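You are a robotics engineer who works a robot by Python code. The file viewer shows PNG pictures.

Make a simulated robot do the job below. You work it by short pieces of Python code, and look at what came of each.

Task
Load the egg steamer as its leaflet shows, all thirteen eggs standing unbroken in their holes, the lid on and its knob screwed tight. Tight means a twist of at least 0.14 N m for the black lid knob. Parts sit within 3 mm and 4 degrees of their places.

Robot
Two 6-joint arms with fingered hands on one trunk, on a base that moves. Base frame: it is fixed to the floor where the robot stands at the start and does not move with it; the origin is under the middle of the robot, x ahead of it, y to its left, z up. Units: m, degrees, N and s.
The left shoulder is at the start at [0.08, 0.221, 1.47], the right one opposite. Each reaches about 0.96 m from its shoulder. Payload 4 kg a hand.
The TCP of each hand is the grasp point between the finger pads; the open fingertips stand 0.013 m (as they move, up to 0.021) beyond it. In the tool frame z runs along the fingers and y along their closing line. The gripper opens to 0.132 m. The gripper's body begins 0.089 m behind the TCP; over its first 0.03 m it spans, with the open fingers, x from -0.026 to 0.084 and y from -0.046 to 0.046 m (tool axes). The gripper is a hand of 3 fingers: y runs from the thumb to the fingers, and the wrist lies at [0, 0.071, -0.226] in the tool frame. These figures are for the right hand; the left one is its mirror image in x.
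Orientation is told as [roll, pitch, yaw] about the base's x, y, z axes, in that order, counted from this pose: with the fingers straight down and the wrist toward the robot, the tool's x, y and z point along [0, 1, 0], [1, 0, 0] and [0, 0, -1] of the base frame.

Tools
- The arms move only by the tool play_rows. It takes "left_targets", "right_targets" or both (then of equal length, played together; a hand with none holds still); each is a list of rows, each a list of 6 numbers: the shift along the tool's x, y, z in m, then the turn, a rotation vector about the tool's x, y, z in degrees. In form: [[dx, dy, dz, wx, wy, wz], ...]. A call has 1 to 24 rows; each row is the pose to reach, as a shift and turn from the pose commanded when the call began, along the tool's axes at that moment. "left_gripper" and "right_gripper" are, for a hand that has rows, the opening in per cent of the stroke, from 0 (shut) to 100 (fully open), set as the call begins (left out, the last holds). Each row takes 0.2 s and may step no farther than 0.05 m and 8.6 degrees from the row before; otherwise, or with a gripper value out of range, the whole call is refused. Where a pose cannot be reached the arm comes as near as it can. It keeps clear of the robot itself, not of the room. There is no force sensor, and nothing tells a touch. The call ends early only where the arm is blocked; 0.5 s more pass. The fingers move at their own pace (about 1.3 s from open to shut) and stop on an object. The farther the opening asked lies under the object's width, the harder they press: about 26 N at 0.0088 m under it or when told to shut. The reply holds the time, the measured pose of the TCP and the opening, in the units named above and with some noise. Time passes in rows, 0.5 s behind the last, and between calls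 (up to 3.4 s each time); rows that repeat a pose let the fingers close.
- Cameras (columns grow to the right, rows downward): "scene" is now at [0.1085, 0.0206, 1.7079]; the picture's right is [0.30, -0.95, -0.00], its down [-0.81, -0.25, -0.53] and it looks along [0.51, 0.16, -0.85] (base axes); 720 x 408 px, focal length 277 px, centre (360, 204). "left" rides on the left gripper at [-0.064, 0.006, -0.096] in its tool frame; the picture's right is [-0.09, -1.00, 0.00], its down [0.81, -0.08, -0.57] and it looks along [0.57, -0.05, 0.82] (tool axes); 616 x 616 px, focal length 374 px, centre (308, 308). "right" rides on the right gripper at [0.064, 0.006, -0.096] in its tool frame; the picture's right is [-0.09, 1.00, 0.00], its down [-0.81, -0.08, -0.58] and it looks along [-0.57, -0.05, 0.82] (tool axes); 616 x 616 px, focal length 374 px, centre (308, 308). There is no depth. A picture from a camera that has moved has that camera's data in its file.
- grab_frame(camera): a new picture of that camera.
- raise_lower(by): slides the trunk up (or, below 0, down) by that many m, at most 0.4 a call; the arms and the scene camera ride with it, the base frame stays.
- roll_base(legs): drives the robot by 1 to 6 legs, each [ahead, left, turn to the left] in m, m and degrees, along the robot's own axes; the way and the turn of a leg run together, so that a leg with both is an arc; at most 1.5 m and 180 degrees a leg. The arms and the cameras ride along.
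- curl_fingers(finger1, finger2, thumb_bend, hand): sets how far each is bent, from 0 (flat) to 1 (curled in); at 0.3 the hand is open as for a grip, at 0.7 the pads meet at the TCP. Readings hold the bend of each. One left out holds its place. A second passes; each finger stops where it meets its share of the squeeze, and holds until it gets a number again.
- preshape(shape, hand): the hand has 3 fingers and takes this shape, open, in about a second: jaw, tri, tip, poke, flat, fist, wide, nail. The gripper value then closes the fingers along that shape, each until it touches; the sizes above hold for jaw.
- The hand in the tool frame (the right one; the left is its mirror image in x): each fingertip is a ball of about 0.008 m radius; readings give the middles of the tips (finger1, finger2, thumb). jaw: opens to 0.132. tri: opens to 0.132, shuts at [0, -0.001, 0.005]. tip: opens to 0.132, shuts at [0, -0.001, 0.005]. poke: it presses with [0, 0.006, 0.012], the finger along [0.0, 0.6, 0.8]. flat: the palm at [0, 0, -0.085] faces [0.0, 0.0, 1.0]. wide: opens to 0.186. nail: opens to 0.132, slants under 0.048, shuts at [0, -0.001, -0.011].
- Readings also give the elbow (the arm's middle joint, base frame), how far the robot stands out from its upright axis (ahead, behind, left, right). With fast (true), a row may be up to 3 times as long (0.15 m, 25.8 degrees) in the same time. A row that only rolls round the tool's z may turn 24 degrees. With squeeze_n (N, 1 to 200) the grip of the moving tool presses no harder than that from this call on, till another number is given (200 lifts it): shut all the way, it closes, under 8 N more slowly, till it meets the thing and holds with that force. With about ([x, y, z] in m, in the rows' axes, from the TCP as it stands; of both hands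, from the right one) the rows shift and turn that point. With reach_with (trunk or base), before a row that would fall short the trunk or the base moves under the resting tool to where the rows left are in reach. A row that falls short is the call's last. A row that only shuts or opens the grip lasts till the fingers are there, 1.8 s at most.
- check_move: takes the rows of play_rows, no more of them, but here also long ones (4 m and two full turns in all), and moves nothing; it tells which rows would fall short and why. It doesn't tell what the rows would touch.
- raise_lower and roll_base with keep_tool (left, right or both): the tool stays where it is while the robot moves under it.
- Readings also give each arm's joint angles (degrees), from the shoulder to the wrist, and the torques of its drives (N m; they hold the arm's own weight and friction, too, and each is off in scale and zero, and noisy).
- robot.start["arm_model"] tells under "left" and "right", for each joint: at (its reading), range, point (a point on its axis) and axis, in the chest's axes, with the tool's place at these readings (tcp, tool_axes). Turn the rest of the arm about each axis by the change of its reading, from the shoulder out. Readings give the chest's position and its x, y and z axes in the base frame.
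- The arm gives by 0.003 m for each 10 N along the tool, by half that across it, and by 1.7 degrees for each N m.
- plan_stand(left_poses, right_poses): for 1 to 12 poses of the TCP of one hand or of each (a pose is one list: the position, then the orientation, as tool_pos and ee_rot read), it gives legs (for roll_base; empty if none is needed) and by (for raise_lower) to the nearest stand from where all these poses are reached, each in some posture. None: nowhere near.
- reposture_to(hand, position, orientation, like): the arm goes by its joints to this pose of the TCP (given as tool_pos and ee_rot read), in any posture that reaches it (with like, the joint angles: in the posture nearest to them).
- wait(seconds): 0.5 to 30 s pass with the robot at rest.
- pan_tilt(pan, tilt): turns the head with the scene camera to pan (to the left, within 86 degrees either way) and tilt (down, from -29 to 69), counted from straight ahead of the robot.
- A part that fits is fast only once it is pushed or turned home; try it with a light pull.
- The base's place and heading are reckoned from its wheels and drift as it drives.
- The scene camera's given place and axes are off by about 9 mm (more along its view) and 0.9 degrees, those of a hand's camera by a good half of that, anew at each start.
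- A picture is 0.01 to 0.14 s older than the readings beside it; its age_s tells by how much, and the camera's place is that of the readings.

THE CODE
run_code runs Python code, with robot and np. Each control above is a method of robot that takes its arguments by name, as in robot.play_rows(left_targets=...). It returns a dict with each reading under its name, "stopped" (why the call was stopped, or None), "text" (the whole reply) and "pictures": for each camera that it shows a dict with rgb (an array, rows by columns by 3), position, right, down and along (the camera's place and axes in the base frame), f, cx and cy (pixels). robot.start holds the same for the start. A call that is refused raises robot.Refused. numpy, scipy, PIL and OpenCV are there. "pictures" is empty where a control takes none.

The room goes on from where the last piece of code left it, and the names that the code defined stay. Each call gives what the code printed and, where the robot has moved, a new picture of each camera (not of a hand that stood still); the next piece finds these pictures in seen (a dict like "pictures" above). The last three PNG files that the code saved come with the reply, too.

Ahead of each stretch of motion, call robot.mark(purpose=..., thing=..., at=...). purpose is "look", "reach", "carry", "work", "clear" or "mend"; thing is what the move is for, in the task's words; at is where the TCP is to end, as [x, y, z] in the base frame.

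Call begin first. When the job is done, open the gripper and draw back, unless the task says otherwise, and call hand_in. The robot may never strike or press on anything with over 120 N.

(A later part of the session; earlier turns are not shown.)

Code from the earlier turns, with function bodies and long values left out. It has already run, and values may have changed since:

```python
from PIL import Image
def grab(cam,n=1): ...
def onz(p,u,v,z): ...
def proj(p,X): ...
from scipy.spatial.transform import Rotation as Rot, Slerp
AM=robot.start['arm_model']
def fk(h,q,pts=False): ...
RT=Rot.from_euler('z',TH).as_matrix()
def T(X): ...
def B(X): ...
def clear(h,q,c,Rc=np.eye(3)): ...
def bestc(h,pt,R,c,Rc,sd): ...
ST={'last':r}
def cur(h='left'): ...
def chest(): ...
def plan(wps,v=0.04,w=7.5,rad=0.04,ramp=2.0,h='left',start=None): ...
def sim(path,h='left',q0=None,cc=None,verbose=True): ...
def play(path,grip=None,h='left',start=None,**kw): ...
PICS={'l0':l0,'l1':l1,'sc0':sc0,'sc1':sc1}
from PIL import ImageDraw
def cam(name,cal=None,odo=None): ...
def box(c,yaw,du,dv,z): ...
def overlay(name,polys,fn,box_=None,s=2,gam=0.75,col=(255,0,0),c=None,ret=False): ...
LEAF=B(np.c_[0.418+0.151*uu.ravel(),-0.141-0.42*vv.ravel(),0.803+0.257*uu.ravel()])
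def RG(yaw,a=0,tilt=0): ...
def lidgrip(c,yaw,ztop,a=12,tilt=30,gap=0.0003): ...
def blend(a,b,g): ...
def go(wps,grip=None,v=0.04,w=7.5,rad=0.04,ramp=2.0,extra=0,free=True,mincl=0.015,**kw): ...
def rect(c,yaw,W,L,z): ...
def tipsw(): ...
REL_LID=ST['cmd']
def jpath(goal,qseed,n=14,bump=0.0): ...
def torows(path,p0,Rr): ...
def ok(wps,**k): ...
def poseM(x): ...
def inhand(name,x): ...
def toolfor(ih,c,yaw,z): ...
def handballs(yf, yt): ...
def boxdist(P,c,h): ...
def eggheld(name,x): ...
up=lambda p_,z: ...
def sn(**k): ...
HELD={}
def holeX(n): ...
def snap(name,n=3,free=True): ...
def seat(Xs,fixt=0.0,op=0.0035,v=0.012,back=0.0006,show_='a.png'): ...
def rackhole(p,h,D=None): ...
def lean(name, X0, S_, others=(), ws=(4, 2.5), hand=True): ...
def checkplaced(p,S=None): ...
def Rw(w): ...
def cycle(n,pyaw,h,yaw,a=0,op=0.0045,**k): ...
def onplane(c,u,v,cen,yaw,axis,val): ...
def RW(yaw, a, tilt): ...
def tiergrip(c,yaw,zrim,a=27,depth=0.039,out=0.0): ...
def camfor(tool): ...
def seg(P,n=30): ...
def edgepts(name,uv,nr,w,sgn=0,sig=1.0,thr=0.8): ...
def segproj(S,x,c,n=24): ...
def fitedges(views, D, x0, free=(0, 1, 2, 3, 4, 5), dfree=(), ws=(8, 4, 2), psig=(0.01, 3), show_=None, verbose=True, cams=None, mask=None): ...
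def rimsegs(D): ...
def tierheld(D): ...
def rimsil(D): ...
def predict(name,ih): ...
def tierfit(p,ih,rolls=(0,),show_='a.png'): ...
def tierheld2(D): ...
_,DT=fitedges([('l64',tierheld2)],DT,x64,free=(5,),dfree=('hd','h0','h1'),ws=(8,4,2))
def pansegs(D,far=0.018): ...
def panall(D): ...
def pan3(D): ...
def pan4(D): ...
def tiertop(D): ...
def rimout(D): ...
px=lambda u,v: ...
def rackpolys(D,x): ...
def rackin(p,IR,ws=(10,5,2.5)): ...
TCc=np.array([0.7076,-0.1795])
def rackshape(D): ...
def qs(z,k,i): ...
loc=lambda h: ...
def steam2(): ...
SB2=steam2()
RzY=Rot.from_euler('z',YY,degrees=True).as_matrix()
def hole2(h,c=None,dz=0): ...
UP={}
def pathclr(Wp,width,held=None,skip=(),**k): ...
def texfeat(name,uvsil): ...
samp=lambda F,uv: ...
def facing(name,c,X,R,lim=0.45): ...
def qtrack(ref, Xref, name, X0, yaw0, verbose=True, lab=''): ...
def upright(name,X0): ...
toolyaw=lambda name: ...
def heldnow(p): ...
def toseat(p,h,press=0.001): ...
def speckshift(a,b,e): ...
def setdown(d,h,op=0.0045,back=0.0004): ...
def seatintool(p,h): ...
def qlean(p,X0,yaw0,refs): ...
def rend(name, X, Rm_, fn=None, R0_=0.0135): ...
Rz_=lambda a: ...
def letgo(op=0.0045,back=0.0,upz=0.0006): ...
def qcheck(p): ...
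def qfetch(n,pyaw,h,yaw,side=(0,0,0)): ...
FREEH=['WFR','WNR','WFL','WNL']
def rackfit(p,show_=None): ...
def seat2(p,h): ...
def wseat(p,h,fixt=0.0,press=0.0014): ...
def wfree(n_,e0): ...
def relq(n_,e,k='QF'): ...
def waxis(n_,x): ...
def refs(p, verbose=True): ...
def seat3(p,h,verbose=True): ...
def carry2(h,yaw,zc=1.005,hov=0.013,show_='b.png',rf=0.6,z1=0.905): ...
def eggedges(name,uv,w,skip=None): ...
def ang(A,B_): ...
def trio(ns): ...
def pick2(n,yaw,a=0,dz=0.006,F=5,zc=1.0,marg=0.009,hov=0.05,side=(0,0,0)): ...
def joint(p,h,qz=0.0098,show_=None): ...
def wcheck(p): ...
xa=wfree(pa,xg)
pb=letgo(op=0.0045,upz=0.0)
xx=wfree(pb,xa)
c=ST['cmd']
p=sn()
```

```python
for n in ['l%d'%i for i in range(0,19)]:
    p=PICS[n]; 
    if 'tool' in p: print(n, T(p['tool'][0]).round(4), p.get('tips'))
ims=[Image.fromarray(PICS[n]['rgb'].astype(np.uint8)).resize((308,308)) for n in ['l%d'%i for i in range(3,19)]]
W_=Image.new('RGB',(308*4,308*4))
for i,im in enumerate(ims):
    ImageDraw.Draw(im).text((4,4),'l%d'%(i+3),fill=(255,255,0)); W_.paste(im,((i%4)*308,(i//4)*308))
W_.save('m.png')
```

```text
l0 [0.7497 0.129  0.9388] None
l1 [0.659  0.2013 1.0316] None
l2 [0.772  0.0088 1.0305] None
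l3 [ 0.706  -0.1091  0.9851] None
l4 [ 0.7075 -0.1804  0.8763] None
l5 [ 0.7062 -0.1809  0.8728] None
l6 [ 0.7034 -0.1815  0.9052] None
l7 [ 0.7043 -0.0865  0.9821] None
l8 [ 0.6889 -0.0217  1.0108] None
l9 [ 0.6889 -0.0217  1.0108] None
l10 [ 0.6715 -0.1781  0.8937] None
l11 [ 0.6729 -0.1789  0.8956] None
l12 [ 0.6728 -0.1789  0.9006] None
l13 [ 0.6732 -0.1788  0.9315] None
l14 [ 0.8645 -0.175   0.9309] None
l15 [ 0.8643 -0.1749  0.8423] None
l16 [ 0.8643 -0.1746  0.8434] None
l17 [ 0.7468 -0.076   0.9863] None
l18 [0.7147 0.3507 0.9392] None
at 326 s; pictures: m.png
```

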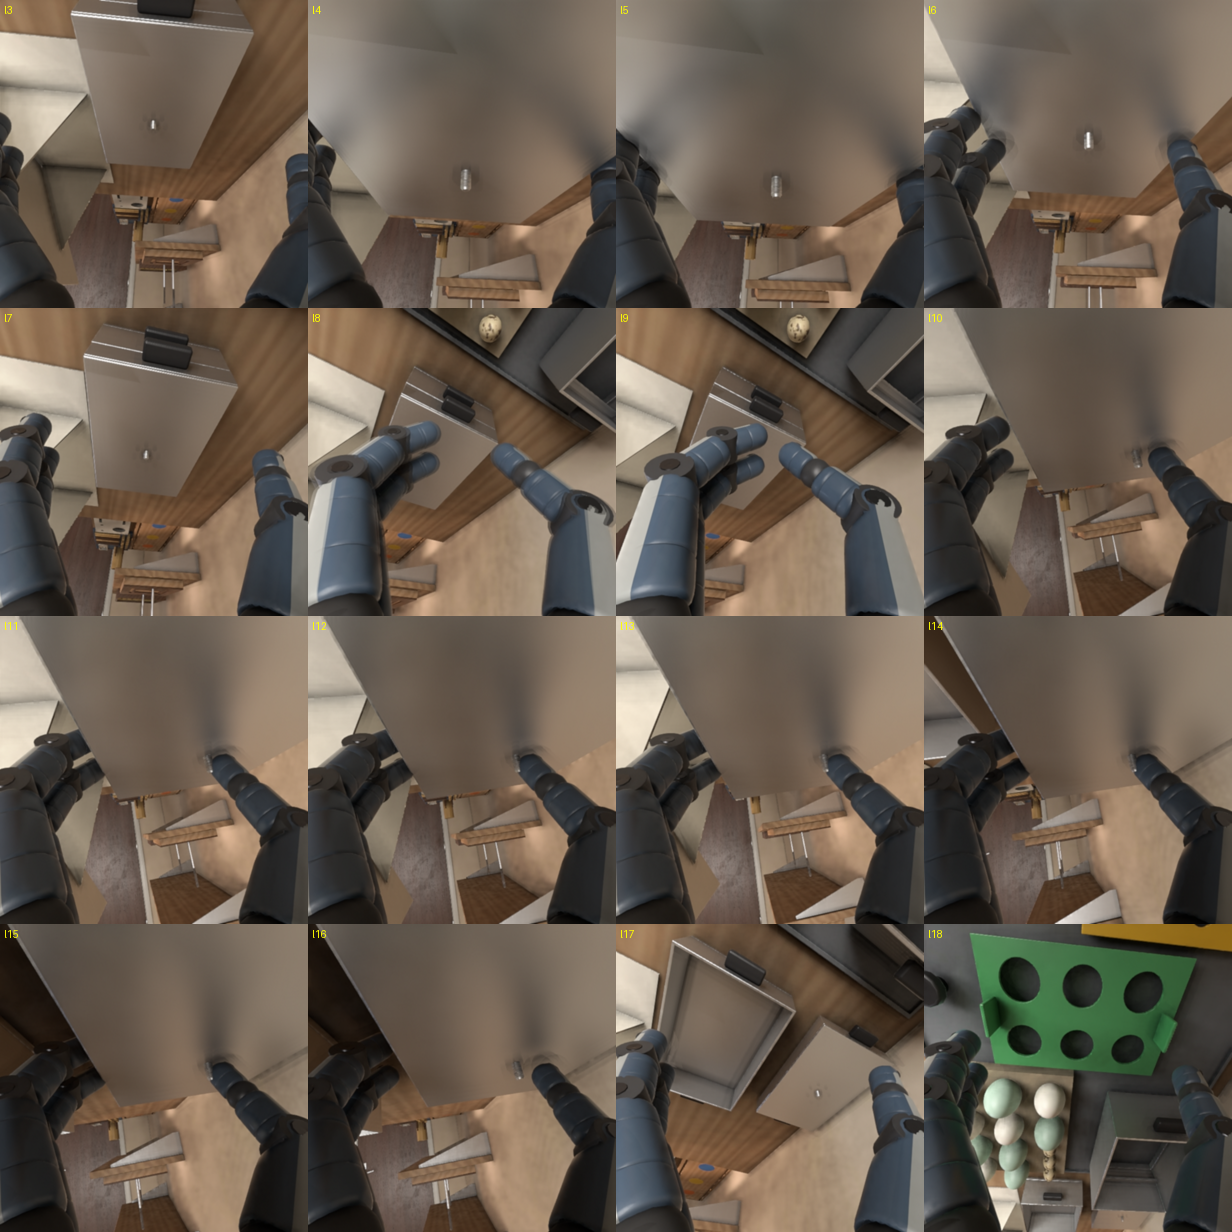

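```python
print(AM['left']['range'])
q=np.array(ST['last']['left_joint angles']); p_,R_,P_=fk('left',q,True)
print(((P_-p_)@R_).round(4))
m=AM['left']; print((np.array(m['axis'])[6]@np.array(m['tool_axes']).T).round(3),(np.array(m['axis'])[6]@np.array(m['tool_axes'])).round(3))
LC=np.array([0.8985,-0.175])
for tilt in (-10,0,10,15,20,25,35):
    g=lidgrip(LC,1.8,0.8373,a=12.5,tilt=tilt,gap=0.002)
    q1,e=bestc('left',T(g[0]),g[1],*chest(),[[0,30,0,60,0,-70,-140],[0,30,0,60,-30,-70,-160],[0,30,0,60,30,-70,160]])
    g2=lidgrip(TCc,1.8,0.975+0.03,a=13.3,tilt=tilt,gap=0.002)
    q2,e2=bestc('left',T(g2[0]),g2[1],*chest(),[q1])
    print(tilt,T(g[0]).round(4),q1.round(0),round(e,1),'| place',q2.round(0),round(e2,1),round(clear('left',q2,*chest()),3))
s_=grab('scene',3); Image.fromarray(s_['rgb'].astype(np.uint8)).crop((330,120,500,290)).resize((1020,1020),Image.BICUBIC).save('m.png')
```

```text
[[-107.0, 107.0], [-66.0, 124.0], [0.0, 0.0], [2.0, 147.0], [-164.0, 164.0], [-115.0, 115.0], [-172.0, 172.0]]
[[ 0.2911  0.4963 -0.4053]
 [ 0.2915  0.4792 -0.3032]
 [ 0.2633  0.4244 -0.209 ]
 [ 0.1766  0.2723 -0.0098]
 [ 0.1107  0.1918 -0.0609]
 [ 0.      0.0706 -0.2256]
 [ 0.0001  0.0257 -0.172 ]]
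[-0.     0.643 -0.766] [ 0.477  0.189 -0.858]
-10 [ 0.8638 -0.177   0.843 ] [ -15.   55.    0.   12.  -60.  -43. -107.] 0.5 | place [ -30.   70.    0.    2.  -55.  -87. -115.] 38.0 0.089
0 [ 0.8637 -0.1761  0.8431] [ -12.   41.    0.   40.  -43.  -43. -123.] 0.0 | place [ -26.   19.    0.  105.  -38.  -85. -141.] 0.0 0.044
10 [ 0.8637 -0.1752  0.843 ] [  -9.   35.    0.   50.  -30.  -38. -129.] 0.0 | place [ -22.   15.    0.  111.  -29.  -79. -138.] 0.0 0.043
15 [ 0.8637 -0.1748  0.8429] [  -7.   33.    0.   52.  -24.  -35. -132.] 0.0 | place [ -20.   13.    0.  113.  -25.  -76. -137.] 0.0 0.042
20 [ 0.8638 -0.1744  0.8428] [  -5.   32.    0.   54.  -16.  -32. -136.] 0.0 | place [ -18.   11.    0.  114.  -21.  -72. -136.] 0.0 0.04
25 [ 0.8638 -0.174   0.8426] [  -4.   30.    0.   55.   -8.  -29. -141.] 0.0 | place [ -16.    9.    0.  116.  -16.  -68. -136.] 0.0 0.039
35 [ 0.8638 -0.1732  0.8422] [  -0.   29.    0.   54.   14.  -22. -157.] 0.0 | place [ -12.    5.    0.  117.   -6.  -60. -135.] 0.0 0.04
at 326 s; pictures: m.png
```

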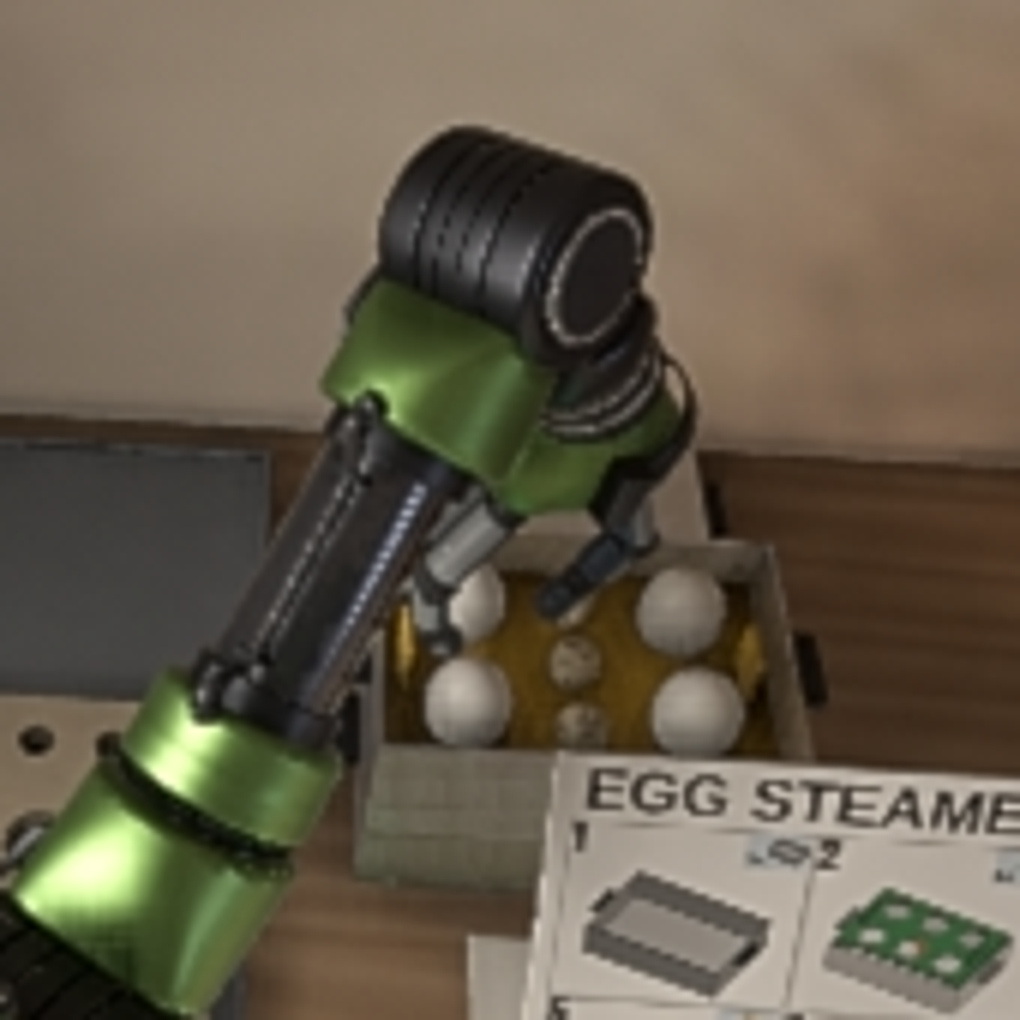

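```python
def HB(width):
    Hh=handballs(width/2+0.008,width/2+0.009)
    Hh=np.r_[Hh,[[x,y,z,0.018] for x in(-0.012,0.012) for y in(-0.028,0,0.028) for z in(-0.105,-0.125)],[[x,0.006,-0.108,0.024] for x in(-0.04,-0.064)],[[0,0.01,-0.15,0.042],[0,0.026,-0.172,0.042],[0,0.048,-0.2,0.042],[0,0.071,-0.226,0.052]]]
    return Hh
def envclr(path,width,lid=None,extra=None):
    Hh=HB(width); out={}
    if extra is not None: Hh=np.r_[Hh,extra]
    for i,(p_,R) in enumerate(path):
        P=T(Hh[:,:3]@R.T+p_); Pl=(P-np.r_[TCc+[0.0005,0.0005],0])@RzY
        d={'steamer':(boxdist(Pl,np.array([0,0,0.8705]),np.array([0.072,0.108,0.0705]))-Hh[:,3]).min(),
           'eggs':(boxdist(Pl,np.array([0,0,0.94]),np.array([0.055,0.075,0.018]))-Hh[:,3]).min(),
           'wall':(0.973-P[:,0]-Hh[:,3]).min(),'shelf':(1.44-P[:,2]-Hh[:,3]).min(),'table':(P[:,2]-Hh[:,3]-0.805).min(),
           'leaflet':(np.linalg.norm(P[:,None]-T(LEAF)[None],axis=2).min(1)-Hh[:,3]).min()}
        for k_ in d:
            if d[k_]<out.get(k_,(9,0))[0]: out[k_]=(d[k_],i)
    print('  clear mm',{k_:(round(float(v[0])*1000,1),v[1]) for k_,v in out.items()}); return min(v[0] for v in out.values())
print(np.array(LEAF).shape, T(LEAF).min(0),T(LEAF).max(0))
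GL=lidgrip(LC,1.8,0.8373,a=12.5,tilt=5,gap=0.002); print(T(GL[0]))
envclr([GL],0.091); envclr([(GL[0]+[0,0,z],GL[1]) for z in np.linspace(0,0.16,17)],0.091)
pre=(GL[0]+[0,0,0.13],GL[1])
Wj=jpath(pre,[-12,40,0,60,-35,-60,-130],n=16,bump=0.02)
for w_ in Wj: print(T(w_[0]).round(3),(RT.T@w_[1][:,2]).round(2))
envclr(Wj,0.091)
```

```text
(688, 3) [ 0.418 -0.561  0.803] [ 0.569 -0.141  1.06 ]
[ 0.8637 -0.1757  0.843 ]
  clear mm {'steamer': (9.5, 0), 'eggs': (18.3, 0), 'wall': (46.1, 0), 'shelf': (340.5, 0), 'table': (12.6, 0), 'leaflet': (124.6, 0)}
  clear mm {'steamer': (9.5, 0), 'eggs': (18.3, 0), 'wall': (46.1, 0), 'shelf': (180.5, 16), 'table': (12.6, 0), 'leaflet': (124.2, 1)}
q1 [ -10.   37.    0.   69.  -26.  -61. -141.]
[ 0.717 -0.117  1.018] [ 0.16  0.23 -0.96]
[ 0.759 -0.115  1.027] [ 0.38  0.26 -0.89]
[ 0.799 -0.119  1.042] [ 0.58  0.24 -0.78]
[ 0.833 -0.13   1.061] [ 0.74  0.17 -0.65]
[ 0.86  -0.147  1.079] [ 0.86  0.06 -0.51]
[ 0.879 -0.168  1.095] [ 0.92 -0.09 -0.38]
[ 0.889 -0.193  1.107] [ 0.92 -0.25 -0.29]
[ 0.892 -0.217  1.111] [ 0.87 -0.42 -0.24]
[ 0.889 -0.239  1.107] [ 0.78 -0.57 -0.25]
[ 0.881 -0.255  1.095] [ 0.66 -0.68 -0.31]
[ 0.871 -0.264  1.076] [ 0.53 -0.74 -0.41]
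[ 0.861 -0.263  1.052] [ 0.41 -0.73 -0.55]
[ 0.854 -0.253  1.027] [ 0.3  -0.65 -0.7 ]
[ 0.852 -0.234  1.003] [ 0.23 -0.51 -0.83]
[ 0.855 -0.207  0.984] [ 0.2  -0.31 -0.93]
[ 0.864 -0.176  0.973] [ 0.22 -0.08 -0.97]
  clear mm {'steamer': (27.0, 14), 'eggs': (30.5, 14), 'wall': (46.1, 15), 'shelf': (138.9, 0), 'table': (142.6, 15), 'leaflet': (113.9, 0)}
at 326 s; pictures: none, as the robot has not moved
```

```python
robot.mark(purpose='reach',thing='lid',at=list(map(float,GL[0])))
path=plan(Wj,v=0.06,w=16,rad=0.02,ramp=2.0,start=ST['cmd']); print(len(path)); e,cl,q=sim(path); envclr(path,0.091)
h=len(path)//2
for s0,sg in ((ST['cmd'],path[:h]),(path[h-1],path[h:])):
    rows=torows(sg,*s0); print(np.linalg.norm(np.array(rows)[:,3:],axis=1).round(0))
assert e<1 and cl>0.03
r=play(path[:h],grip=69,start=ST['cmd'],fast=True,squeeze_n=20)
assert not r.get('stopped')
r=play(path[h:],start=ST['cmd'],fast=True)
ST['cmd']=blend(ST['cmd'],cur(),0.25)
p=sn(); print(p)
```

```text
22
rows 22 err 0.0 leaflet clear 0.061 jump 15 qend [ -10.   37.    0.   69.  -26.  -61. -141.] min [ -10.   26.    0.   69.  -26. -102. -141.] max [ -9.  37.   0. 101.  17. -61. 147.]
  clear mm {'steamer': (25.8, 19), 'eggs': (31.1, 19), 'wall': (46.1, 21), 'shelf': (138.1, 0), 'table': (142.6, 21), 'leaflet': (91.1, 0)}
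[  4.  15.  30.  46.  61.  76.  91. 106. 121. 136. 151.]
[ 15.  30.  46.  61.  76.  91. 106. 121. 136. 148. 151.]
t 329.3 TCP(table) [ 0.8898 -0.2223  1.1109] rpy(table) [ 18.9 -75.4 -48.2] w 0.0922 q [-9.6, 32.2, 0.0, 87.8, -4.7, -83.7, -1.0] chest z 1.3945
t 331.9 TCP(table) [ 0.8648 -0.1752  0.9729] rpy(table) [   5.1   12.5 -178.1] w 0.0922 q [-10.2, 36.6, 0.0, 70.4, -26.3, -60.6, -141.5] chest z 1.3945
l143
at 332 s; pictures: scene, left
```

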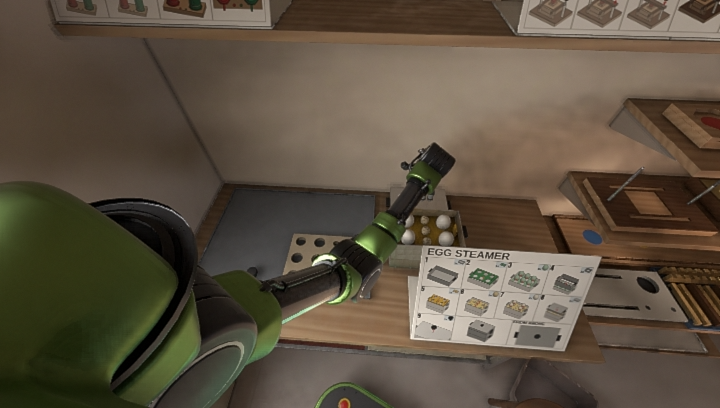

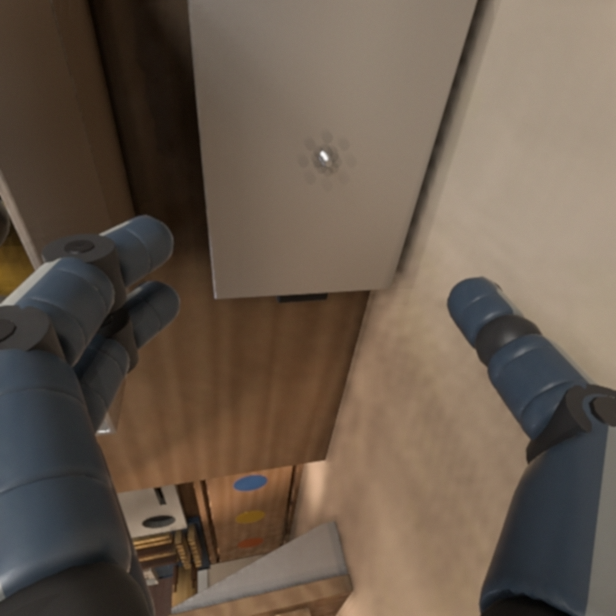

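```python
DL=dict(W=0.1435,L=0.2145)
def lidtop(D):
    w,l=D['W']/2,D['L']/2
    return [((-w,-l,0),(-w,0.06,0),(-1,0,0),0),((w,-l,0),(w,0.06,0),(1,0,0),0),((-w,-l,0),(w,-l,0),(0,-1,0),0)]
xl,D_=fitedges([(p,lidtop)],DL,[*LC,0.8373,0,0,1.8],free=(0,1,5),dfree=('W',),ws=(8,4,2))
o,R=poseM(xl)
overlay(p,seg(rect(xl[:2],xl[5],D_['W'],D_['L'],0.8373))+[[o,o+[0,0,0.012]]]+seg(rect(TCc,1.8,0.1435,0.2145,0.941)),'m.png',box_=(0,0,520,460),s=2.4)
print(onz(cam(p),(326,160),0.8373))
```

```text
pose [ 0.9004 -0.1747  0.8373] [0.  0.  1.9] {'W': 0.1425} sd [0.0001 0.0002 0.0835 0.0001]
    [(24, 0.0), (23, -0.0), (24, 0.0)]
Traceback (most recent call last):
  File "code161", line 8, in <module>
    print(onz(cam(p),(326,160),0.8373))
          ~~~^^^^^^^^^^^^^^^^^^^^^^^^^
TypeError: onz() missing 1 required positional argument: 'z'
at 332 s; pictures: m.png
```

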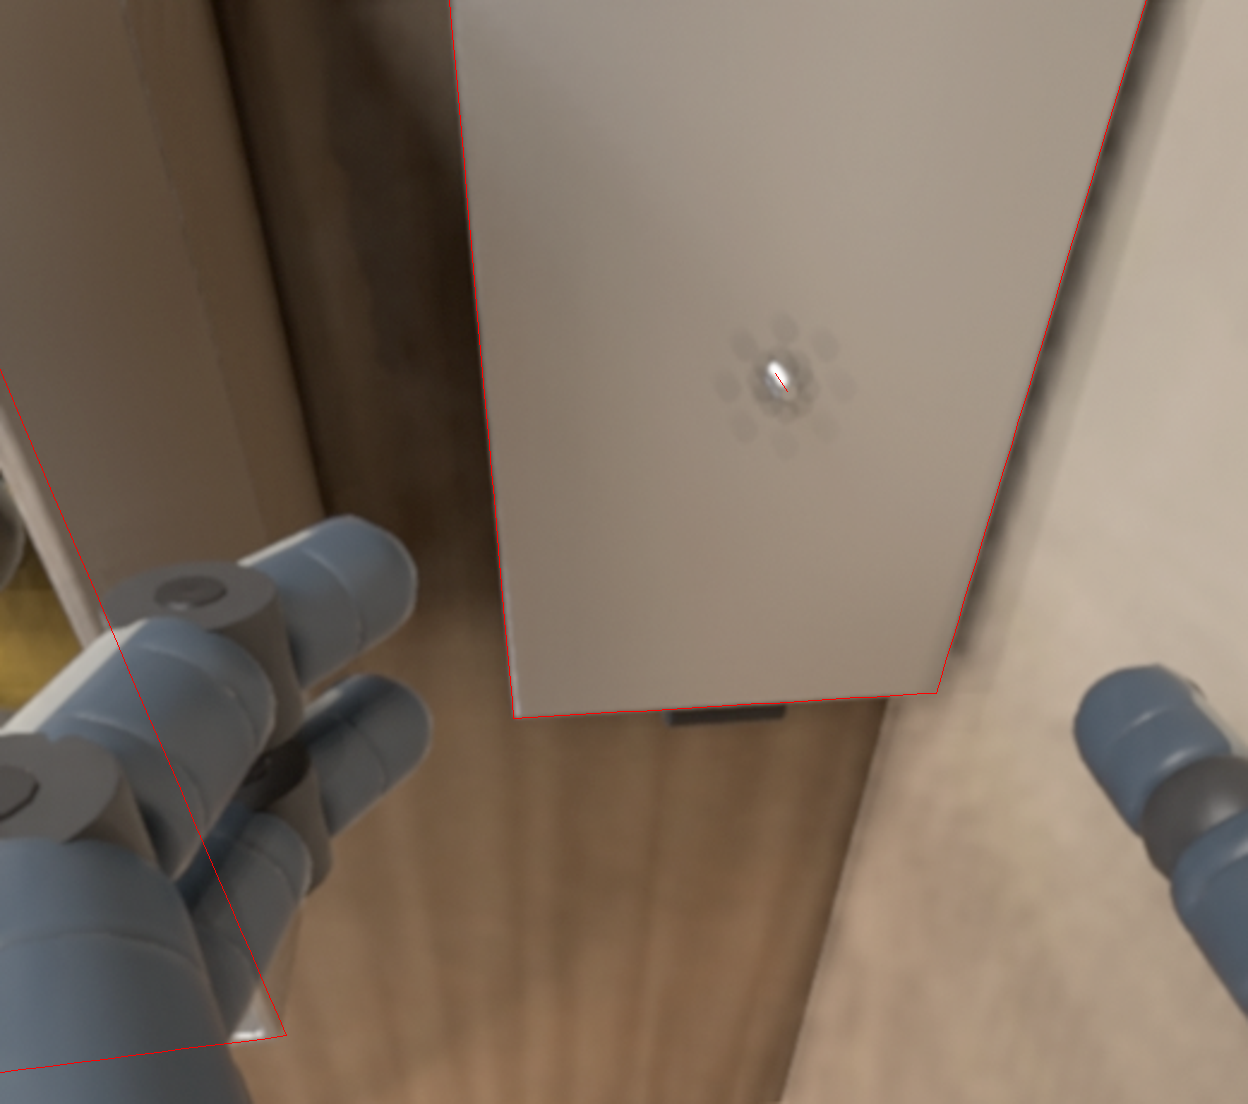

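```python
GL=lidgrip([0.8997,-0.1749],1.9,0.8373,a=12.5,tilt=5,gap=0.002); print(T(GL[0]))
Wp=[(GL[0]+[0,0,0.06],GL[1]),(GL[0]+[0,0,0.002],GL[1])]
envclr(plan(Wp,v=0.01,start=ST['cmd']),0.092)
if ok(Wp,v=0.025):
    r=go(Wp,v=0.025,ramp=2.5)
    p=sn(); print(p,tipsw())
    xl2,D_=fitedges([(p,lidtop)],D_,xl,free=(0,5),ws=(8,4,2))
    o,R=poseM(xl)
    overlay(p,seg(rect(xl[:2],xl[5],D_['W'],D_['L'],0.8373))+[[o,o+[0,0,0.012]]],'m.png',s=2)
```

```text
[ 0.8649 -0.1756  0.843 ]
  clear mm {'steamer': (10.6, 7), 'eggs': (20.6, 14), 'wall': (44.4, 11), 'shelf': (213.0, 0), 'table': (14.5, 14), 'leaflet': (125.3, 12)}
rows 8 err 0.0 leaflet clear 0.037 jump 5 qend [ -10.   38.    0.   47.  -36.  -42. -127.] min [ -10.   36.    0.   47.  -36.  -60. -141.] max [ -10.   38.    0.   69.  -27.  -42. -127.]
t 334.0 TCP(table) [ 0.8655 -0.1756  0.8442] rpy(table) [   5.    12.5 -178.1] w 0.0922 q [-10.1, 37.2, 0.0, 47.9, -35.5, -41.7, -127.1] chest z 1.3945
  meas-cmd mm [ 0.5  0.  -0.8] deg [-0. -0.  0.] tips [[-0.0117, 0.0531, 0.0064], [0.0119, 0.0529, 0.0045], [0.0003, -0.0542, 0.0043]] tq [-0.58, 20.06, -0.34, 6.69, -0.36, 0.51, 0.0]
l144 [[ 0.8149 -0.1662  0.8255]
 [ 0.815  -0.1895  0.8294]
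 [ 0.9193 -0.1745  0.8518]]
pose [ 0.8995 -0.1747  0.8373] [0.   0.   1.99] {} sd [0.0001 0.0659]
    [(24, -0.0), (9, -0.1), (24, -0.8)]
at 334 s; pictures: scene, left, m.png
```

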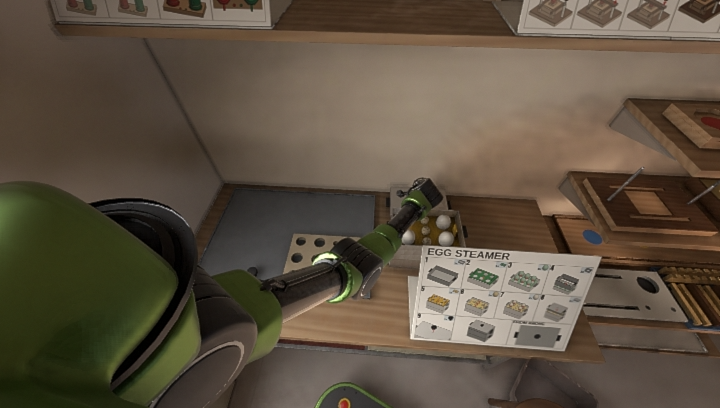

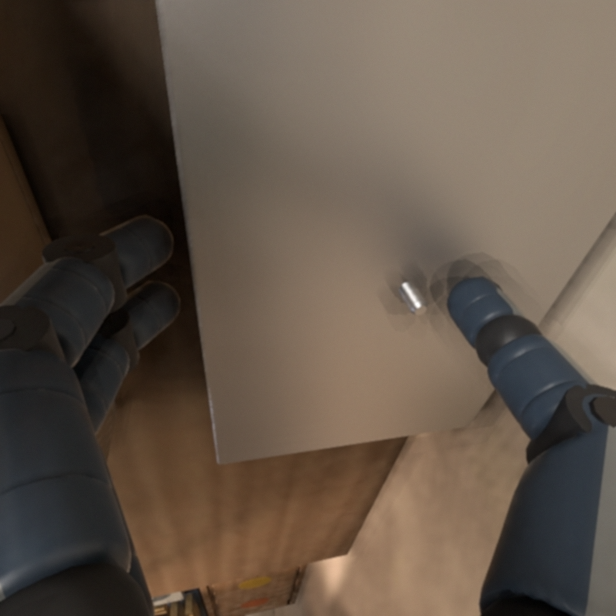

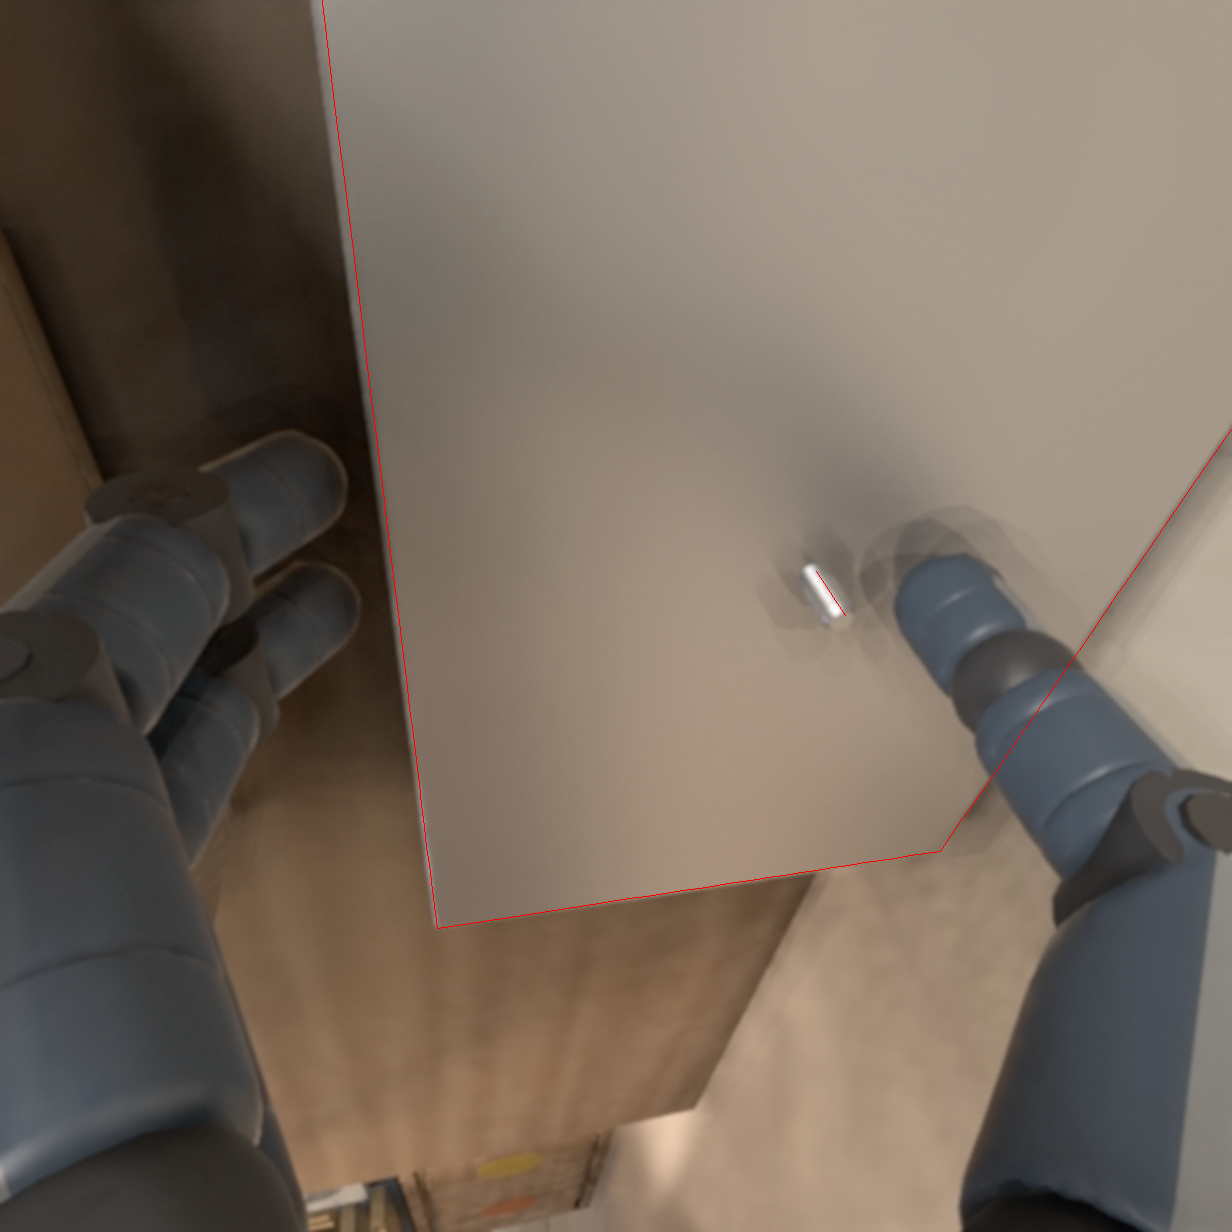

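```python
c=ST['cmd']; r=go([(c[0]+B([-0.0008,0,0])+[0,0,-0.0026],c[1])],v=0.004,ramp=1,free=False)
print(tipsw())
c=ST['cmd']; r=play([c],grip=0,start=c,squeeze_n=20); print(tipsw(), r['left_fingertips'], r['left_joint torques'])
p=sn(free=False); print(p)
xl2,D_=fitedges([(p,lidtop)],D_,xl2,free=(0,1,5),ws=(8,4,2))
```

```text
rows 2 err 0.0 leaflet clear 0.036 jump 1 qend [ -10.   38.    0.   47.  -36.  -42. -127.] min [ -10.   38.    0.   47.  -36.  -42. -127.] max [ -10.   38.    0.   47.  -36.  -42. -127.]
t 334.6 TCP(table) [ 0.8663 -0.1758  0.843 ] rpy(table) [   5.    12.5 -178.1] w 0.0922 q [-10.1, 37.3, 0.0, 47.5, -35.7, -41.5, -126.9] chest z 1.3945
  meas-cmd mm [ 2.1 -0.2  0.8] deg [-0. -0.  0.] tips [[-0.0117, 0.0531, 0.0064], [0.0119, 0.0529, 0.0045], [0.0003, -0.0542, 0.0043]] tq [-0.43, 18.86, -0.56, 7.02, -0.21, 0.48, -0.04]
[[ 0.8158 -0.1664  0.8243]
 [ 0.8159 -0.1897  0.8282]
 [ 0.9202 -0.1747  0.8506]]
t 336.1 TCP(table) [ 0.8652 -0.1745  0.8436] rpy(table) [   5.    12.6 -178.1] w 0.0714 q [-10.1, 37.1, 0.0, 47.9, -35.7, -41.5, -126.9] chest z 1.3946
[[ 0.8224 -0.1654  0.8279]
 [ 0.8242 -0.1878  0.8309]
 [ 0.9093 -0.1736  0.8489]] [[-0.011, 0.0449, 0.0051], [0.0116, 0.0432, 0.0044], [0.0001, -0.0442, 0.0045]] [-0.94, 18.87, -0.47, 6.14, -0.23, 0.32, -0.01]
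l145
pose [ 0.9001 -0.1757  0.8373] [0. 0. 2.] {} sd [0.0001 0.0002 0.063 ]
    [(17, -0.1), (10, -0.6), (24, 0.0)]
at 336 s; pictures: scene, left
```

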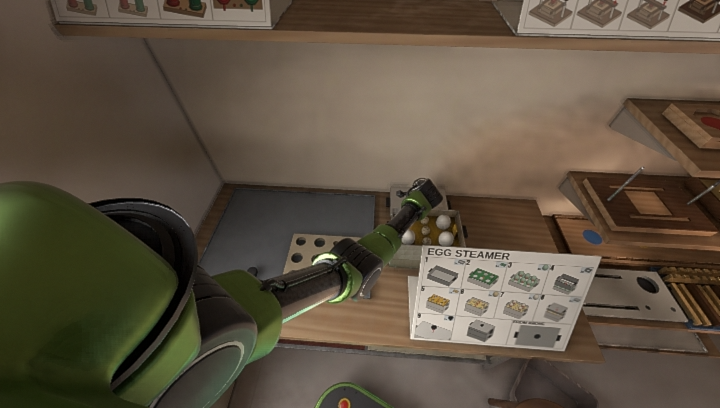

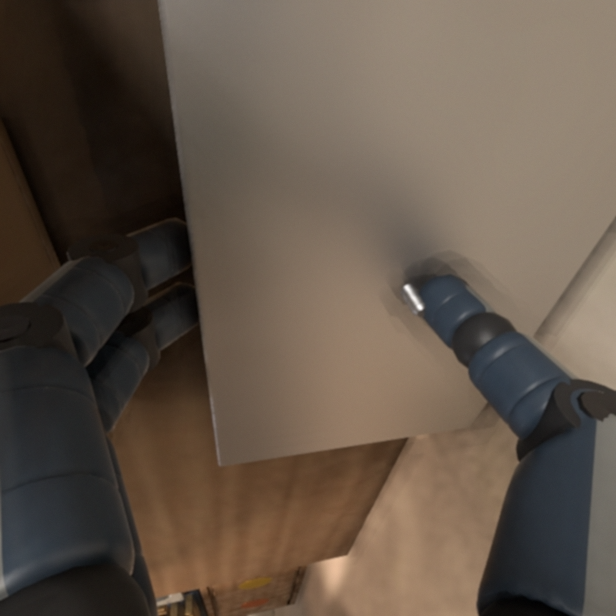

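```python
def circ3(c,r,n=40): return [np.array([c[0]+r*np.cos(t),c[1]+r*np.sin(t),c[2]]) for t in np.linspace(0,2*np.pi,n)]
o,R=poseM(xl2); tw=T(PICS[p]['tool'][0]+np.array(PICS[p]['tips'])@PICS[p]['tool'][1].T)
a=overlay(p,[circ3(o,0.003),circ3(o+[0,0,0.012],0.003),[tw[2]]],None,box_=(370,240,490,360),s=6,ret=True)
b=overlay('l144',[],None,box_=(370,240,490,360),s=6,ret=True)
c_=overlay('l12',[],None,box_=(370,240,490,360),s=6,ret=True); d_=overlay('l16',[],None,box_=(370,240,490,360),s=6,ret=True)
W_=Image.new('RGB',(1440,1440)); W_.paste(a,(0,0)); W_.paste(b,(720,0)); W_.paste(c_,(0,720)); W_.paste(d_,(720,720)); W_.save('m.png')
```

```text
at 336 s; pictures: m.png
```

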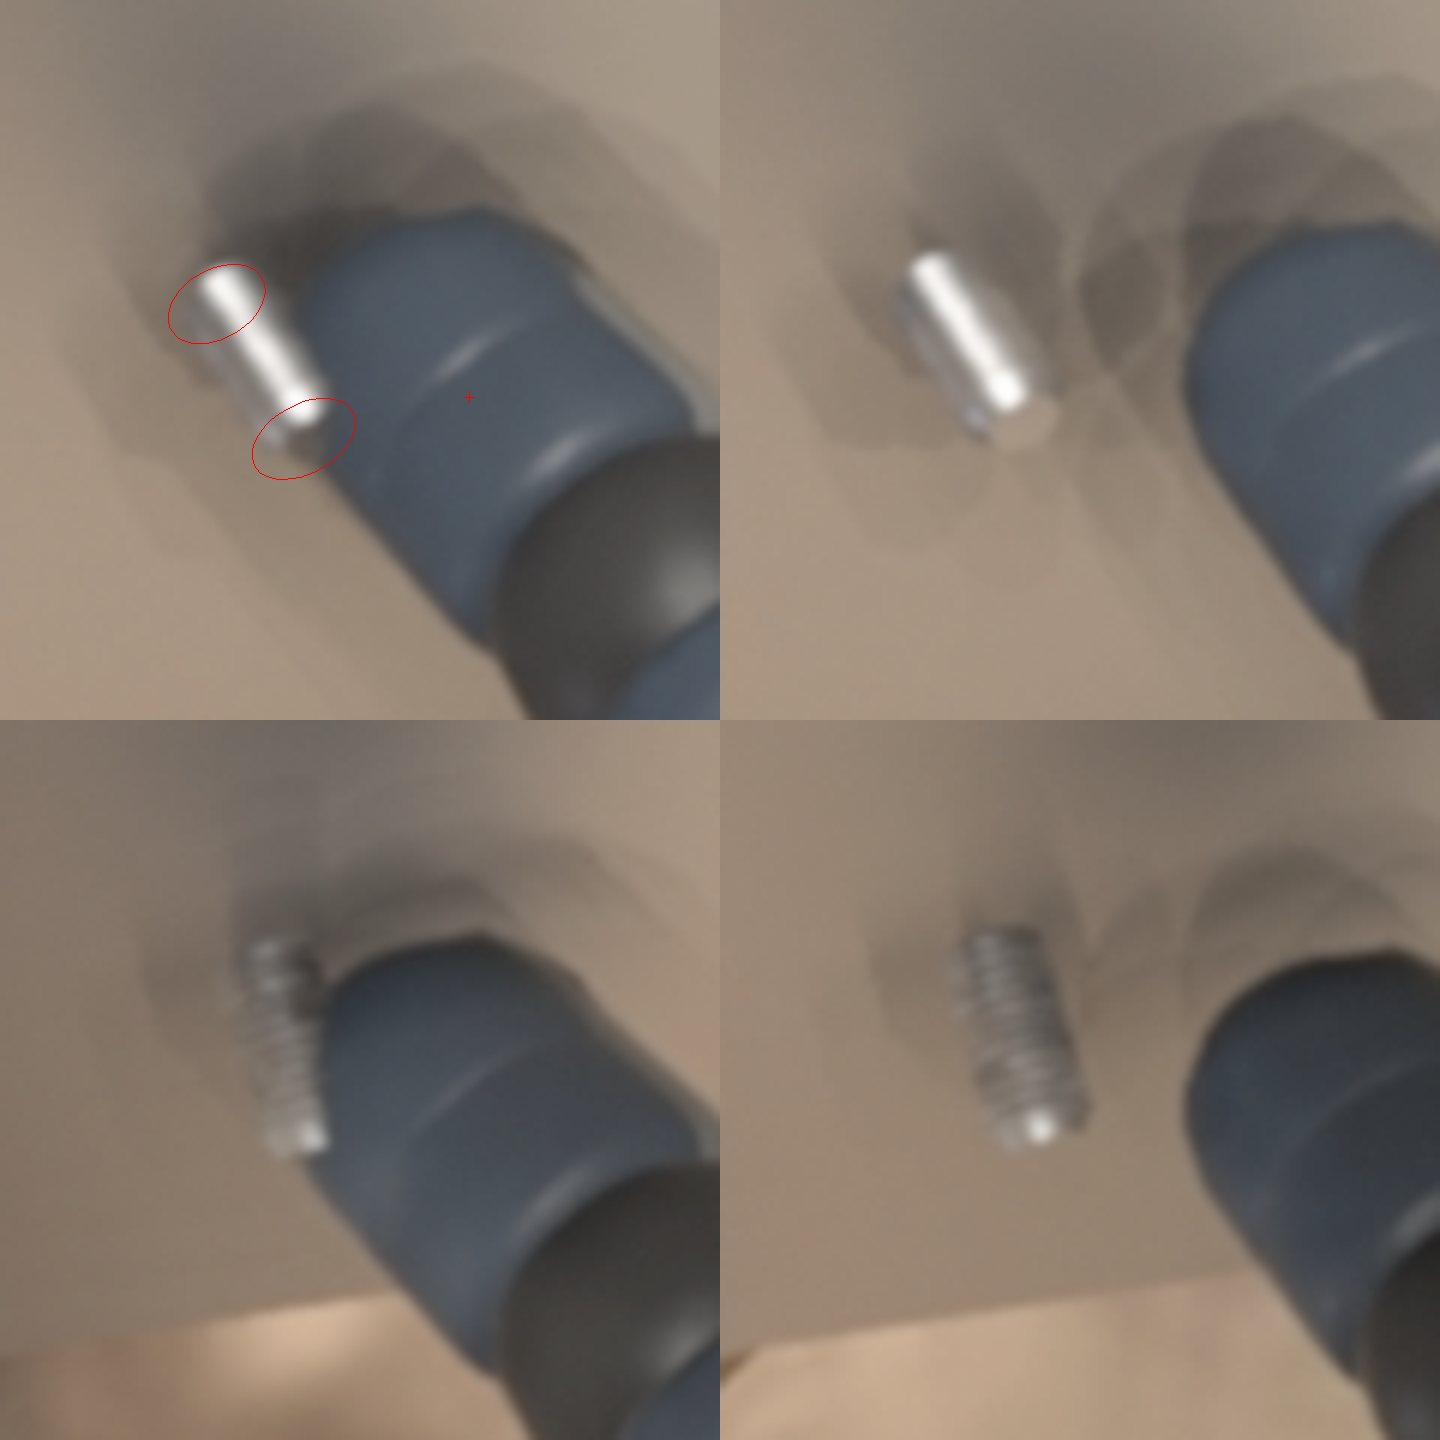

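```python
P_GRIP=p; IHL0=inhand(p,xl2); XL0=xl2.copy(); DL=D_
robot.mark(purpose='carry',thing='lid',at=list(map(float,lidgrip(TCc,1.8,0.975,a=13.3,tilt=5,gap=0.002)[0])))
c=ST['cmd']; R1=RG(181.9,13.3,5)
r=go([(c[0]+B([-0.001,0,0])+[0,0,0.012],R1)],v=0.005,ramp=1.5,free=False)
p=sn(free=False); print(p)
def lidtop2(D):
    w,l=D['W']/2,D['L']/2
    return [((-w,-l,0),(-w,0.06,0),(-1,0,0),0,1),((w,-0.04,0),(w,0.06,0),(1,0,0),0),((-w,-l,0),(w-0.01,-l,0),(0,-1,0),0)]
for n in (P_GRIP,p):
    x_,_=fitedges([(n,lidtop2)],DL,predict(n,IHL0),ws=(8,4,2),psig=(0.003,2),show_='m.png'); ih=inhand(n,x_); print((ih[0]*1000).round(1),Rot.from_matrix(ih[1]@IHL0[1].T).as_rotvec(degrees=True).round(2))
```

```text
rows 4 err 0.0 leaflet clear 0.035 jump 2 qend [ -11.   37.    0.   51.  -35.  -43. -128.] min [ -11.   37.    0.   47.  -36.  -43. -128.] max [ -10.   38.    0.   51.  -35.  -42. -127.]
t 337.4 TCP(table) [ 0.8631 -0.1762  0.8545] rpy(table) [   4.9   13.1 -178. ] w 0.0695 q [-10.5, 35.7, 0.0, 52.0, -35.0, -43.8, -128.4] chest z 1.3932
  meas-cmd mm [-0.2 -0.6  0.3] deg [0.09 0.2  0.12] tips [[-0.0125, 0.0438, 0.0047], [0.0116, 0.0432, 0.0044], [-0.0002, -0.0431, 0.0037]] tq [-0.94, 21.04, -0.33, 8.63, -0.59, 0.69, -0.05]
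l146
pose [ 0.9001 -0.1754  0.8375] [ 0.01 -0.04  1.99] {} sd [0.0001 0.001  0.0002 0.2421 0.1431 0.0822]
    [(24, -0.0), (14, -0.0), (24, -0.0)]
[  1.  -32.3  13.7] [ 0.04 -0.01  0.02]
pose [ 0.8983 -0.1766  0.8485] [ 0.03 -0.61  1.51] {} sd [0.0001 0.001  0.0002 0.2448 0.1385 0.0903]
    [(24, 0.0), (14, 0.0), (24, 0.0)]
[  1.3 -32.3  13.8] [0.01 0.33 0.56]
at 337 s; pictures: scene, left, m.png
```

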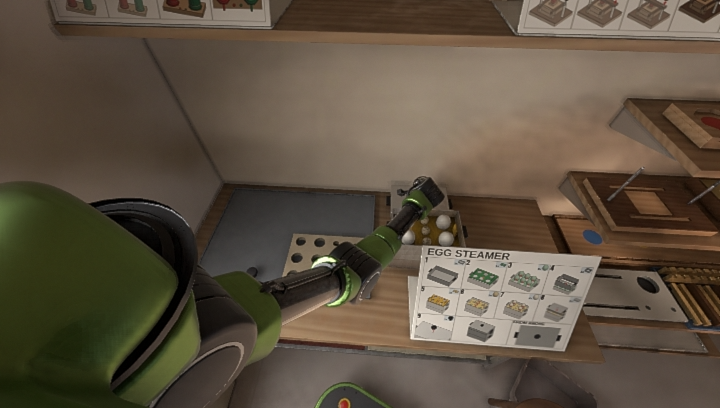

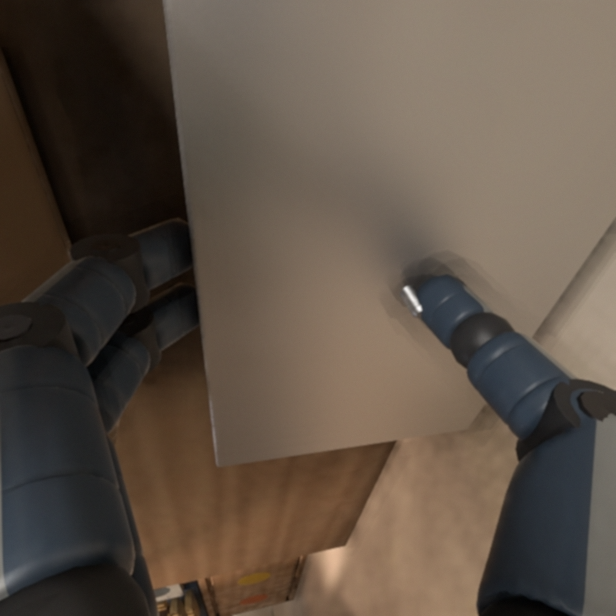

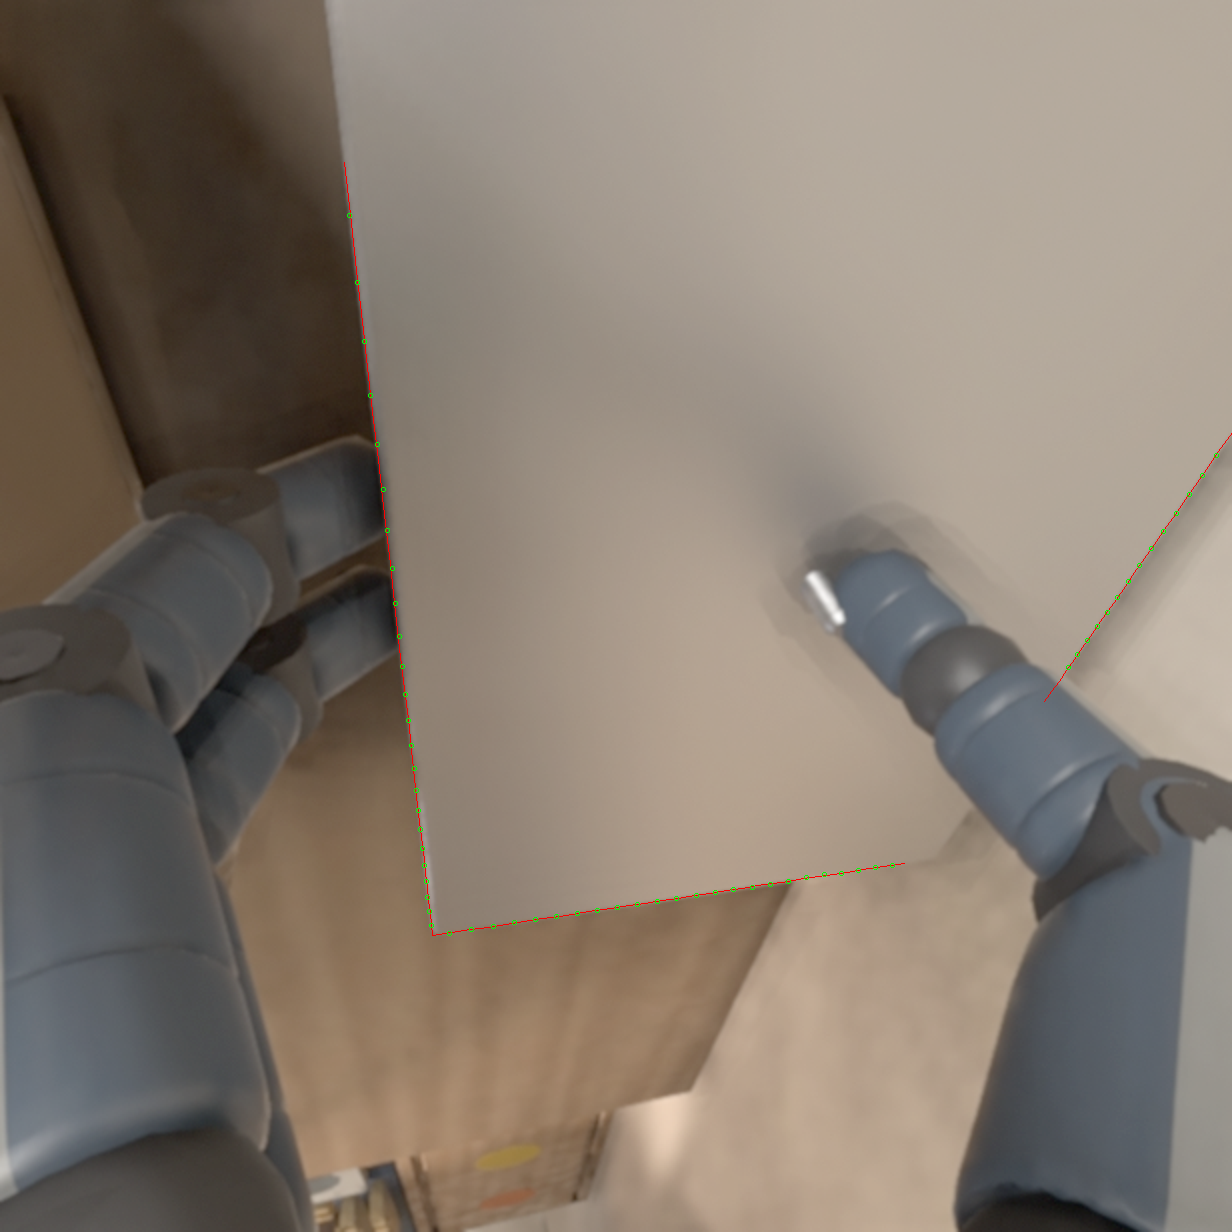

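```python
IHL=inhand(p,x_)
g_up=toolfor(IHL,(0.8965,-0.1765),1.8,0.93); g_top=toolfor(IHL,(0.893,-0.177),1.8,1.012); g_off=toolfor(IHL,box(TCc,1.8,0.05,0,0)[:2],1.8,1.009)
Wp=[g_up,g_top,g_off]
path=plan(Wp,v=0.006,rad=0.025,start=ST['cmd']); envclr(path,0.072)
# lid underside against steamer and eggs
lp=np.array([[a*0.0718,b*0.107,z] for a in np.linspace(-1,1,15) for b in (-1,-.5,0,.5,1) for z in (-0.0373,-0.02)]); mn=[9,9,9]
for p_,R in path:
    P=T((lp@IHL[1].T+IHL[0])@R.T+p_); Pl=(P-np.r_[TCc,0])@RzY
    mn=np.minimum(mn,[boxdist(Pl,np.array([0,0,0.8705]),np.array([0.072,0.108,0.0705])).min(),boxdist(Pl,np.array([0,0,0.94]),np.array([0.055,0.075,0.018])).min(),0.975-P[:,0].max()])
print(mn)
c=camfor(g_off); 
print(proj(c,np.array(rect(TCc,1.8,0.1435,0.2145,0.941))).round(0))
if ok(Wp,v=0.025,rad=0.025):
    r=go(Wp,v=0.025,rad=0.025,ramp=3,free=False)
    p=sn(free=False); print(p)
    xh,_=fitedges([(p,lidtop2)],DL,predict(p,IHL),ws=(8,4,2),psig=(0.003,2)); ih=inhand(p,xh); print((ih[0]*1000).round(1),Rot.from_matrix(ih[1]@IHL0[1].T).as_rotvec(degrees=True).round(2))
    overlay(p,seg(rect(xh[:2],xh[5],DL['W'],DL['L'],xh[2]))+seg(rect(TCc,1.8,0.1435,0.2145,0.941))+seg(rect(TCc,1.8,0.1435-0.006,0.2145-0.006,0.941)),'m.png',s=2)
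```

```text
clear mm {'steamer': (8.1, 9), 'eggs': (24.8, 12), 'wall': (54.4, 0), 'shelf': (165.9, 30), 'table': (26.7, 0), 'leaflet': (80.8, 50)}
[0.0307 0.0137 0.0022]
[[ -73. -237.]
 [ 476. -114.]
 [ 353.  351.]
 [ 126.  372.]
 [ -73. -237.]]
rows 15 err 0.0 leaflet clear 0.035 jump 6 qend [ -19.   23.    0.  101.  -31.  -80. -142.] min [ -19.   23.    0.   52.  -35.  -80. -144.] max [ -10.   38.    0.  101.  -26.  -44. -129.]
t 340.8 TCP(table) [ 0.7221 -0.1762  1.0149] rpy(table) [   4.8   12.6 -178. ] w 0.0694 q [-19.5, 21.9, 0.0, 102.3, -30.5, -79.9, -142.2] chest z 1.3926
  meas-cmd mm [-0.9  0.6 -0.4] deg [ 0.1  -0.04 -0.26] tips [[-0.0125, 0.0438, 0.0047], [0.0116, 0.0432, 0.0044], [-0.0002, -0.0431, 0.0037]] tq [-1.15, 16.39, -0.37, 7.94, -0.5, 0.82, -0.02]
l147
pose [ 0.7568 -0.178   1.0086] [ 0.22 -0.42  1.18] {} sd [0.0001 0.0011 0.0002 0.2765 0.1623 0.0752]
    [(21, -0.0), (13, -0.0), (24, -0.0)]
[  1.6 -32.4  14.1] [0.29 0.34 1.05]
at 341 s; pictures: scene, left, m.png
```

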